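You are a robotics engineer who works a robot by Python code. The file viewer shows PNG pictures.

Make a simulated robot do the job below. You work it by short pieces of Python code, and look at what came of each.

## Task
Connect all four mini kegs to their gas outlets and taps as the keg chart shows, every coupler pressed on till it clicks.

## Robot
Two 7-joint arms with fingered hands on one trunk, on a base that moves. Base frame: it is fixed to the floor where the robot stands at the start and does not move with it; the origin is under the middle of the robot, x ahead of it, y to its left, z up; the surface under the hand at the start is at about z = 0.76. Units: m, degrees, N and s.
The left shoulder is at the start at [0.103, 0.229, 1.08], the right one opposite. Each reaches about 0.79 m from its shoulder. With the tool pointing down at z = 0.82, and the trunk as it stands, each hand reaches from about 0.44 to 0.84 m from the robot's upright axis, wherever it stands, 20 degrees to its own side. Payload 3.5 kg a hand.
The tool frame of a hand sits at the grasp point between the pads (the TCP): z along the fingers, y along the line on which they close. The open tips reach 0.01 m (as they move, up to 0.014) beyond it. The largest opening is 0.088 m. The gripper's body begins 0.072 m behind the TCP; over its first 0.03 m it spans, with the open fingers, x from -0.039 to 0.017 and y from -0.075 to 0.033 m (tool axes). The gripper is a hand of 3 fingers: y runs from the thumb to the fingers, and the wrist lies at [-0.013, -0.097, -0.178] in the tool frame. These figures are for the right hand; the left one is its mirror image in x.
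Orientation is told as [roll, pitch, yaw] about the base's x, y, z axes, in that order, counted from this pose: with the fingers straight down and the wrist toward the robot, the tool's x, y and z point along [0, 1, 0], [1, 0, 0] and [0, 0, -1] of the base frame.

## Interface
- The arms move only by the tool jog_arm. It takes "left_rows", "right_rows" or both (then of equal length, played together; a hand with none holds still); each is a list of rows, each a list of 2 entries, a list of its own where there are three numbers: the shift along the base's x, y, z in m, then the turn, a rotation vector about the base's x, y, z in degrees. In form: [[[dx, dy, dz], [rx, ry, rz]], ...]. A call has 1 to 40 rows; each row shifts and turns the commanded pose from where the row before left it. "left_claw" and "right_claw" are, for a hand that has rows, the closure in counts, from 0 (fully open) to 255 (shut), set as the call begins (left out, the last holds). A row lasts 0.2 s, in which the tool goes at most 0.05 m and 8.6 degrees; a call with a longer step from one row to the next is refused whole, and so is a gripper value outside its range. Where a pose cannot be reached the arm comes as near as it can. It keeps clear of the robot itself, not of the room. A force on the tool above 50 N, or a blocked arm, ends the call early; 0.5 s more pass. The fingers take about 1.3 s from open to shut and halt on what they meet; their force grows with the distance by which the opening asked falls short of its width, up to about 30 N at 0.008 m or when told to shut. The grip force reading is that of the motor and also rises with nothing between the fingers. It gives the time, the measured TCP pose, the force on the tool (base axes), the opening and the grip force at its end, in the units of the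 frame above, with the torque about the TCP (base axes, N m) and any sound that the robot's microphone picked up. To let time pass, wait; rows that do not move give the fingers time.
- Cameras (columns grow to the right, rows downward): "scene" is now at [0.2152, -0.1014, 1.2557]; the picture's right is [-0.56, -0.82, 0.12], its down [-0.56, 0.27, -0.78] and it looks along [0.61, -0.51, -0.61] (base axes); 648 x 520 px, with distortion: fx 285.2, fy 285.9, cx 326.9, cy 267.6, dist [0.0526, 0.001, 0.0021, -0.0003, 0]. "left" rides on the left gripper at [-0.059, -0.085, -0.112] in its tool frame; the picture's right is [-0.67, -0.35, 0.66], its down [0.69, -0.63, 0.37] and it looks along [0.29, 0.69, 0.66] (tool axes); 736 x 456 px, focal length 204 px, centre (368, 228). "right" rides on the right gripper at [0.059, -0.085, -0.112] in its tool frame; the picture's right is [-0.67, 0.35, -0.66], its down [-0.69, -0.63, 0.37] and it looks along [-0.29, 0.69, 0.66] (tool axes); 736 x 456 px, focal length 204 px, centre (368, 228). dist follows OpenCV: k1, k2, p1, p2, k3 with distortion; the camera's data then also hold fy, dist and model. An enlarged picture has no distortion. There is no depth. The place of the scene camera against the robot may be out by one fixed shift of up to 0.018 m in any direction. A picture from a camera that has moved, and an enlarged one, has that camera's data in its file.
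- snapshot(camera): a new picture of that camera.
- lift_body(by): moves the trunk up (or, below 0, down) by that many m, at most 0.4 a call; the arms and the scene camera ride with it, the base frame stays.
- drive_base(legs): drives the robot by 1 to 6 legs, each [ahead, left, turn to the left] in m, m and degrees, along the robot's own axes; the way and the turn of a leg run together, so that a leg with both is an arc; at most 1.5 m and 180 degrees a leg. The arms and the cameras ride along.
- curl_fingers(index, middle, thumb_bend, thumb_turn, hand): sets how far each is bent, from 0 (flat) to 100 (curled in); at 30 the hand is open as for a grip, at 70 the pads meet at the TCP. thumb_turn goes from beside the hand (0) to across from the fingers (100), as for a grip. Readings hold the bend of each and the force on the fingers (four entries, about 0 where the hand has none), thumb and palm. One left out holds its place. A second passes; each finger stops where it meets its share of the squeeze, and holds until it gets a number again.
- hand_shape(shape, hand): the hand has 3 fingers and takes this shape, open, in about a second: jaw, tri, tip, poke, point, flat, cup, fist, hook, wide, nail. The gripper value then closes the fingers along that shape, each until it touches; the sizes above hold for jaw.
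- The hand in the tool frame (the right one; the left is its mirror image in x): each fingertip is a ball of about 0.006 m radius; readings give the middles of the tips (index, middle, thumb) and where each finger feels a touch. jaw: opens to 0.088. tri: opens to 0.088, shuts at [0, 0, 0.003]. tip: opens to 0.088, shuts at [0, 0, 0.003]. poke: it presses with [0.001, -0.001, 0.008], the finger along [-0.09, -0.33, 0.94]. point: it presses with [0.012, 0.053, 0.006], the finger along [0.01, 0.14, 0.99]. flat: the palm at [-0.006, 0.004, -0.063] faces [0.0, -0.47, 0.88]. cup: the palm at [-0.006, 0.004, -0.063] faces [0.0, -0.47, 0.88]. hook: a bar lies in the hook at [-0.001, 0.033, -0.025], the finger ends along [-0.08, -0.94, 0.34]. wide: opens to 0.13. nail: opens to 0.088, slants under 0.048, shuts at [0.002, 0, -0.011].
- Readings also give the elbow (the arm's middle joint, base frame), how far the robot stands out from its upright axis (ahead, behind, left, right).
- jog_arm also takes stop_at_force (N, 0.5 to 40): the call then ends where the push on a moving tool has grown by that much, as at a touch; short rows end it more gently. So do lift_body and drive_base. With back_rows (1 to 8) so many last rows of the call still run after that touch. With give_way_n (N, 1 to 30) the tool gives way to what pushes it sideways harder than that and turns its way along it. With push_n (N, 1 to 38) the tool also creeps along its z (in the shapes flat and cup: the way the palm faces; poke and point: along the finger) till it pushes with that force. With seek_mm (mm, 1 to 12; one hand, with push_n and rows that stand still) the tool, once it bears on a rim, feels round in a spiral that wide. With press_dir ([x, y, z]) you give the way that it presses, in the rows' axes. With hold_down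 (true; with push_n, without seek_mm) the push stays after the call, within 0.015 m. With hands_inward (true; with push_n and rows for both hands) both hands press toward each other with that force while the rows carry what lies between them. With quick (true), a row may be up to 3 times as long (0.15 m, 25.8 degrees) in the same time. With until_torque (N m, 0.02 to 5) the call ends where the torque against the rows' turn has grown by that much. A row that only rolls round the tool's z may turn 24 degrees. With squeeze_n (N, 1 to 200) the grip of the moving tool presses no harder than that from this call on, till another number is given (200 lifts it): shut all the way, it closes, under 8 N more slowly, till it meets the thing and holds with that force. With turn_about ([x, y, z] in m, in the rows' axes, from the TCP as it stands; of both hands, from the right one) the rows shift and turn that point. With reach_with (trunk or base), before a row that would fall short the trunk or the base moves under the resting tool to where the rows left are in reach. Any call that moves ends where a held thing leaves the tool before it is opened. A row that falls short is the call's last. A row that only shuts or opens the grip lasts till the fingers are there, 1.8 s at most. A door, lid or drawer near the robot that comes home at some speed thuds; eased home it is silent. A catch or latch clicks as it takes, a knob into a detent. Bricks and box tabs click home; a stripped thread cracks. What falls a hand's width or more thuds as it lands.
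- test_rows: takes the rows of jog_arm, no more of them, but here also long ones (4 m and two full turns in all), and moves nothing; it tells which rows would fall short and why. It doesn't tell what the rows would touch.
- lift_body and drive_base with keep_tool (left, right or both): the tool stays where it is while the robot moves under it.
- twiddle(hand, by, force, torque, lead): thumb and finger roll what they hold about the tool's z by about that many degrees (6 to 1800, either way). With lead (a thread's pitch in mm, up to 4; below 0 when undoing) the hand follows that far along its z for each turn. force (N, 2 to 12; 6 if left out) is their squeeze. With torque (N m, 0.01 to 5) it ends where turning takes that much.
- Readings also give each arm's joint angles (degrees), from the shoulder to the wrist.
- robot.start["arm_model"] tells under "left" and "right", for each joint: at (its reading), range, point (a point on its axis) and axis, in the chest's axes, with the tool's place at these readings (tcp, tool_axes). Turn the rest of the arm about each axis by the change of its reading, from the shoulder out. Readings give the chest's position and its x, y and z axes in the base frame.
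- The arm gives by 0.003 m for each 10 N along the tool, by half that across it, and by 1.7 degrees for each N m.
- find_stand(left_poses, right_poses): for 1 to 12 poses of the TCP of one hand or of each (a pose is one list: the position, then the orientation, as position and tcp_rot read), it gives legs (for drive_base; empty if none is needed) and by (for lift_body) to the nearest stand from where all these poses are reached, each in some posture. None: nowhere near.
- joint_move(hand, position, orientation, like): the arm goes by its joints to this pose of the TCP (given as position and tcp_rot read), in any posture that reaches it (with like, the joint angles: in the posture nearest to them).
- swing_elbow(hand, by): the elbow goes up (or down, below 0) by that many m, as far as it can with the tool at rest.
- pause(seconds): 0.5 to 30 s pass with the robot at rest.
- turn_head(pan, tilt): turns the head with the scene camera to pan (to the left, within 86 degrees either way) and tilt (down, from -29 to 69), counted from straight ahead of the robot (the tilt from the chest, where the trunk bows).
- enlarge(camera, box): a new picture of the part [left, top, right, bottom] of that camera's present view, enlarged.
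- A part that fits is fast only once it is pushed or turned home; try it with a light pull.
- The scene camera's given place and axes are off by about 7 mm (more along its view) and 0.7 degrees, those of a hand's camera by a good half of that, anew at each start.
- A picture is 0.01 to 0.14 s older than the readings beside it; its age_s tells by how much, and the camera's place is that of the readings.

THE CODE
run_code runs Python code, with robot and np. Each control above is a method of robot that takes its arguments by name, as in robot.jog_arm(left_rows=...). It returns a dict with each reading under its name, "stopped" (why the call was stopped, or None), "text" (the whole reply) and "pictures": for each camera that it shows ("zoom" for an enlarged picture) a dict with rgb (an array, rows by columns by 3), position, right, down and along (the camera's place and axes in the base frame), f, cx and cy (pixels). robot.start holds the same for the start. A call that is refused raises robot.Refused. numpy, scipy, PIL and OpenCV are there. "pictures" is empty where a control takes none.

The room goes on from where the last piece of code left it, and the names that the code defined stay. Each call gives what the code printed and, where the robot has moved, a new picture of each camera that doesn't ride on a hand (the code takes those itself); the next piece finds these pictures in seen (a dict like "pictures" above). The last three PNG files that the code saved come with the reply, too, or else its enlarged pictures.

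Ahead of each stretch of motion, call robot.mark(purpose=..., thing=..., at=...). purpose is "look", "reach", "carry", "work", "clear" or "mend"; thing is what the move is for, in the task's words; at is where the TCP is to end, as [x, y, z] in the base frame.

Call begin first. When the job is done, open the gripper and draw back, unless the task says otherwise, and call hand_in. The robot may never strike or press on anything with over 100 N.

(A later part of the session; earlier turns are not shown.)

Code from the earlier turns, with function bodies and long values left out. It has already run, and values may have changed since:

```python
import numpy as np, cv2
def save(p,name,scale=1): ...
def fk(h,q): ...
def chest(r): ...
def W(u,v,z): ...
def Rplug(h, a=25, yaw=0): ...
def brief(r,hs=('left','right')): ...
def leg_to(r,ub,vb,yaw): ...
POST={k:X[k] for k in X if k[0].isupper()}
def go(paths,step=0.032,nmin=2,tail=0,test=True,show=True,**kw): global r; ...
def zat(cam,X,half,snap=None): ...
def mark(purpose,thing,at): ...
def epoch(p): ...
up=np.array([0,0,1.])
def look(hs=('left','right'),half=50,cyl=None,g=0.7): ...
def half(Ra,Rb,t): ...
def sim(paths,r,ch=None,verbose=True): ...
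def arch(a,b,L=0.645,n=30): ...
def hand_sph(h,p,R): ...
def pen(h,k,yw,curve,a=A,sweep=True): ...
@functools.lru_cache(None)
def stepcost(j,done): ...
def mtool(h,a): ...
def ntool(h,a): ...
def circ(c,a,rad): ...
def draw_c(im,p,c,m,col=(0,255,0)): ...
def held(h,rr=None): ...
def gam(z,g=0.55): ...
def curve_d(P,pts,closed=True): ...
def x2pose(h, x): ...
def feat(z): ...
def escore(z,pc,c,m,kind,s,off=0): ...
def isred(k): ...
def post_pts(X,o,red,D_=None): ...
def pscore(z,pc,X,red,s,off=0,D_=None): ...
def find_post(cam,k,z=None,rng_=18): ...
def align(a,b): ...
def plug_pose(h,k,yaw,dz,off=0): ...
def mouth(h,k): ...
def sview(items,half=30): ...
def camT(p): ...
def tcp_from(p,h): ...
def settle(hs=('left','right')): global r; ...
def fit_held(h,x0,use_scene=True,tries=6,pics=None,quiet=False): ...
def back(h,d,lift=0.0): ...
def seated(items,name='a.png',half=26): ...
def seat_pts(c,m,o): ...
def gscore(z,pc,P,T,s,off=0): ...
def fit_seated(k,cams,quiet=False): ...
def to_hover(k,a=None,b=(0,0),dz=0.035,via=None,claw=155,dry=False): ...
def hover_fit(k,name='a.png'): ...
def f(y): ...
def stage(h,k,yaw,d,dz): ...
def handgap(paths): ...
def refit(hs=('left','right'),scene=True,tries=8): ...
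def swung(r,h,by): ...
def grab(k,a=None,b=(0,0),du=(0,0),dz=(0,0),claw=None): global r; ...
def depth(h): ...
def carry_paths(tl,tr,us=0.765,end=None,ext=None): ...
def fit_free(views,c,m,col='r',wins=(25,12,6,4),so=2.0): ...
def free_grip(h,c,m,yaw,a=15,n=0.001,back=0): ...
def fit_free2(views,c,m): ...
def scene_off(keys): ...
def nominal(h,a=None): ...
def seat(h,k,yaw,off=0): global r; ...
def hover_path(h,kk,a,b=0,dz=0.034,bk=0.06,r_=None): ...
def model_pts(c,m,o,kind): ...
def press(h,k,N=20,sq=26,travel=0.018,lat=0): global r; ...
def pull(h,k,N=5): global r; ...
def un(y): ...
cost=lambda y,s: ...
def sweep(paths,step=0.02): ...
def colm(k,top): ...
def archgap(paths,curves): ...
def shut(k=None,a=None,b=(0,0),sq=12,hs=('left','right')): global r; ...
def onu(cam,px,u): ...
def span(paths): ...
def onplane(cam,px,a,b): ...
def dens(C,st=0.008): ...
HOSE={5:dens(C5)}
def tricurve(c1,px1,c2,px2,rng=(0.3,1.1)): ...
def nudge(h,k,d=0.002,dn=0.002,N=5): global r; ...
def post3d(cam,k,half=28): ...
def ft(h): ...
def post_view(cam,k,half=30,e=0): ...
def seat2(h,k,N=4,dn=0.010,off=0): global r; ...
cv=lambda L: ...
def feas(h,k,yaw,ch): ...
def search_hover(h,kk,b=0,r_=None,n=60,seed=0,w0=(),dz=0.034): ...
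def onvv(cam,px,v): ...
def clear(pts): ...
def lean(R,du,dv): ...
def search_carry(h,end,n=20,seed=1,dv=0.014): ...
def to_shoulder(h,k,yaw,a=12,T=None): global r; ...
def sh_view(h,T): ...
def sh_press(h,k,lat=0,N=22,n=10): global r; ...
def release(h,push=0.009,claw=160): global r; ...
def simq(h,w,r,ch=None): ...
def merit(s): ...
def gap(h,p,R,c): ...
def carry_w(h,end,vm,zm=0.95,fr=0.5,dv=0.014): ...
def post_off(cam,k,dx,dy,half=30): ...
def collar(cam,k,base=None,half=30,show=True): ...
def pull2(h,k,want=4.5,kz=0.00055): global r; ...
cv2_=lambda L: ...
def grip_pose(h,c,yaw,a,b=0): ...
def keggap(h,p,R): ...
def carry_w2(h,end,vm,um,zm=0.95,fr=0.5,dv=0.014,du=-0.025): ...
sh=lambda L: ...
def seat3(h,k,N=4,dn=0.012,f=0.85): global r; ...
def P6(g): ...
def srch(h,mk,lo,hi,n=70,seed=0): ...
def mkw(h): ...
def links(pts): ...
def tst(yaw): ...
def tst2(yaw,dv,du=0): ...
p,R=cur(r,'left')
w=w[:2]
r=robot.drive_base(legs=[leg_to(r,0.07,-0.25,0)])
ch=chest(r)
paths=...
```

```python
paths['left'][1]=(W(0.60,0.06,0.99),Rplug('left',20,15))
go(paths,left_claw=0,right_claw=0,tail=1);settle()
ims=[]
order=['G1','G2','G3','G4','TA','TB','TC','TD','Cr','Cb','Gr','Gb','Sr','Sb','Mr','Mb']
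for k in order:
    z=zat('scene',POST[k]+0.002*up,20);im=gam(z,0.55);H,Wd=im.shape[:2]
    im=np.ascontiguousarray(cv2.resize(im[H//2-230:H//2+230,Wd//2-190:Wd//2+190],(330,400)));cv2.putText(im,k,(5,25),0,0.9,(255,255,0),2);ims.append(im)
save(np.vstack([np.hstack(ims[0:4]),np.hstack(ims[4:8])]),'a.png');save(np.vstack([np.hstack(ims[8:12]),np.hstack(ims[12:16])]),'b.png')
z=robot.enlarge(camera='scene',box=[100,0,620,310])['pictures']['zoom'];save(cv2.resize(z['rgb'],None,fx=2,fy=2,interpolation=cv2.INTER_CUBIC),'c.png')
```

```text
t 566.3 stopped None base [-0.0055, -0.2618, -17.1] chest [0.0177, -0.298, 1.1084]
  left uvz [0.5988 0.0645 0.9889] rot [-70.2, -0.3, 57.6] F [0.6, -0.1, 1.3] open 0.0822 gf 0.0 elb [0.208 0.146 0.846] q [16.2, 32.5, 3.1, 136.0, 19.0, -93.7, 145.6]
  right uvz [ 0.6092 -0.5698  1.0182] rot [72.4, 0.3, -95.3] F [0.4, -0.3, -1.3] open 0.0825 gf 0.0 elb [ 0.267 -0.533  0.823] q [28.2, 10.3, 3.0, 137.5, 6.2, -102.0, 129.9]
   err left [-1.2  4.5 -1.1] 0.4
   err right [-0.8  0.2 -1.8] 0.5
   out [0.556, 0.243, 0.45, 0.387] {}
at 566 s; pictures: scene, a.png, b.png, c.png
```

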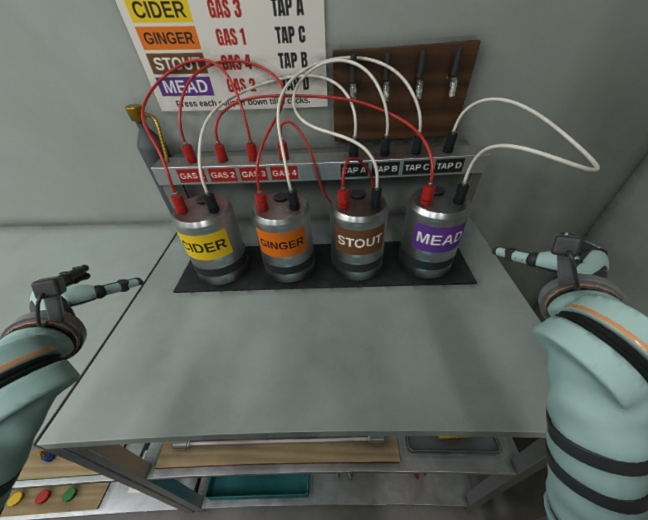

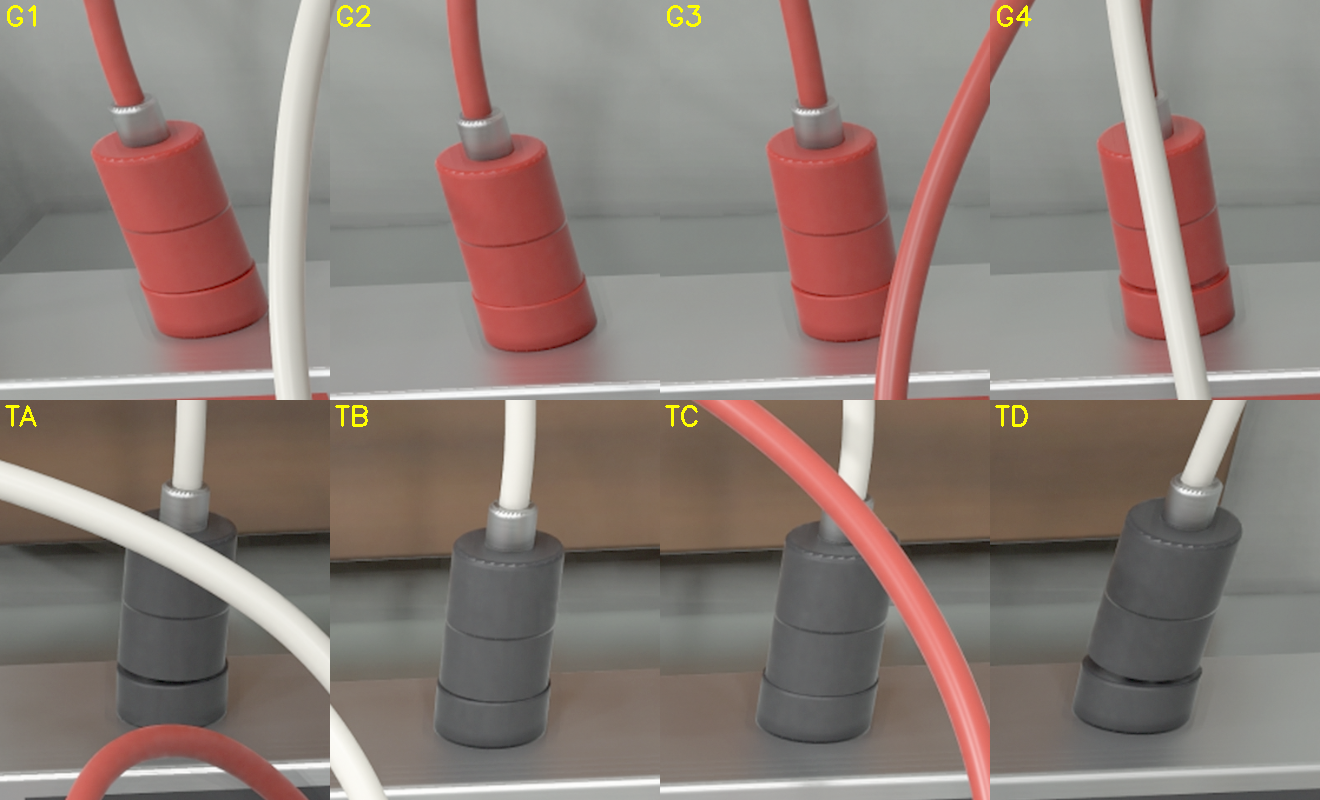

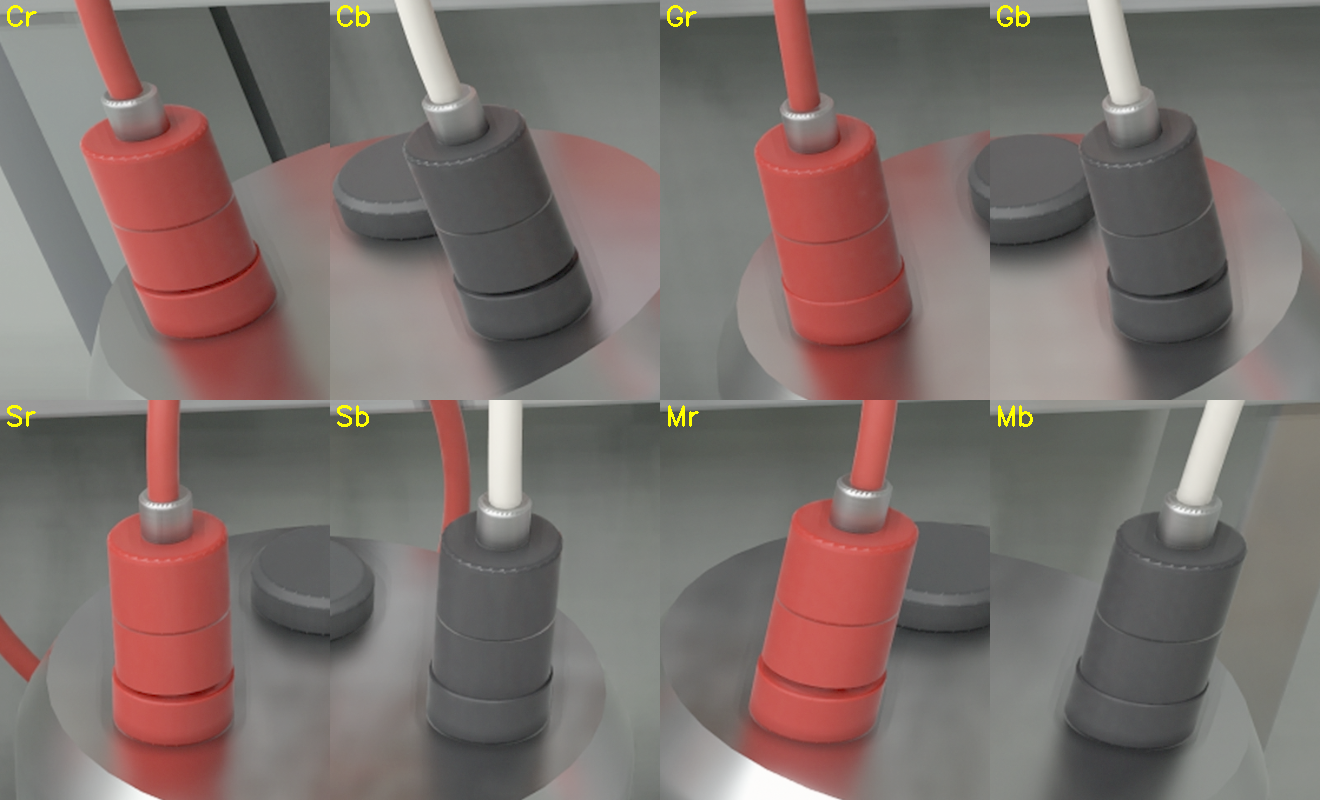

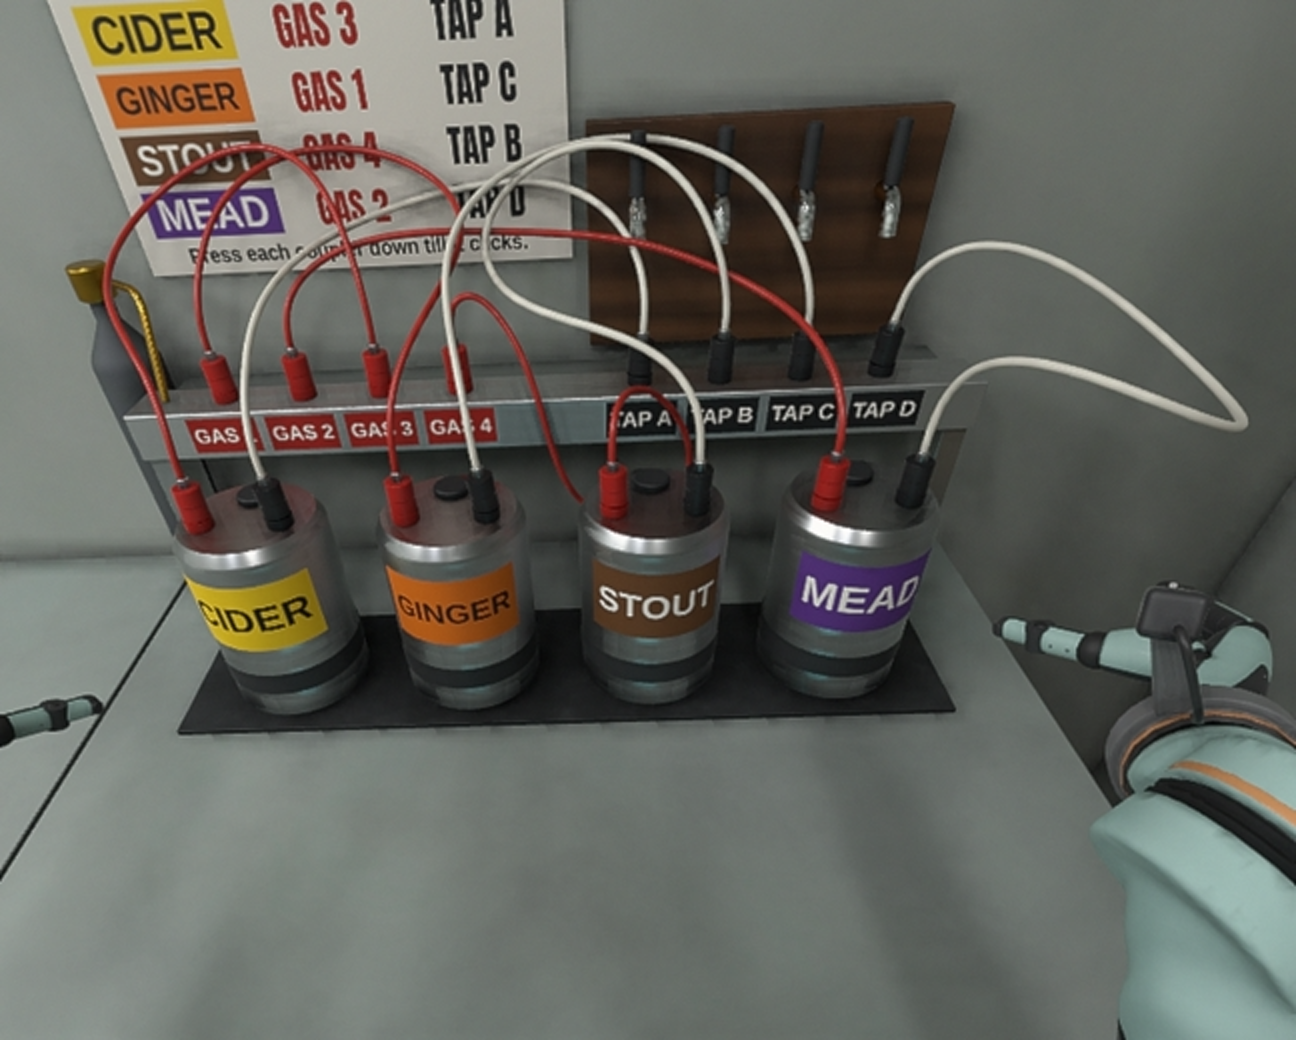

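Request:
hand_in()

```text
Handed in.
```

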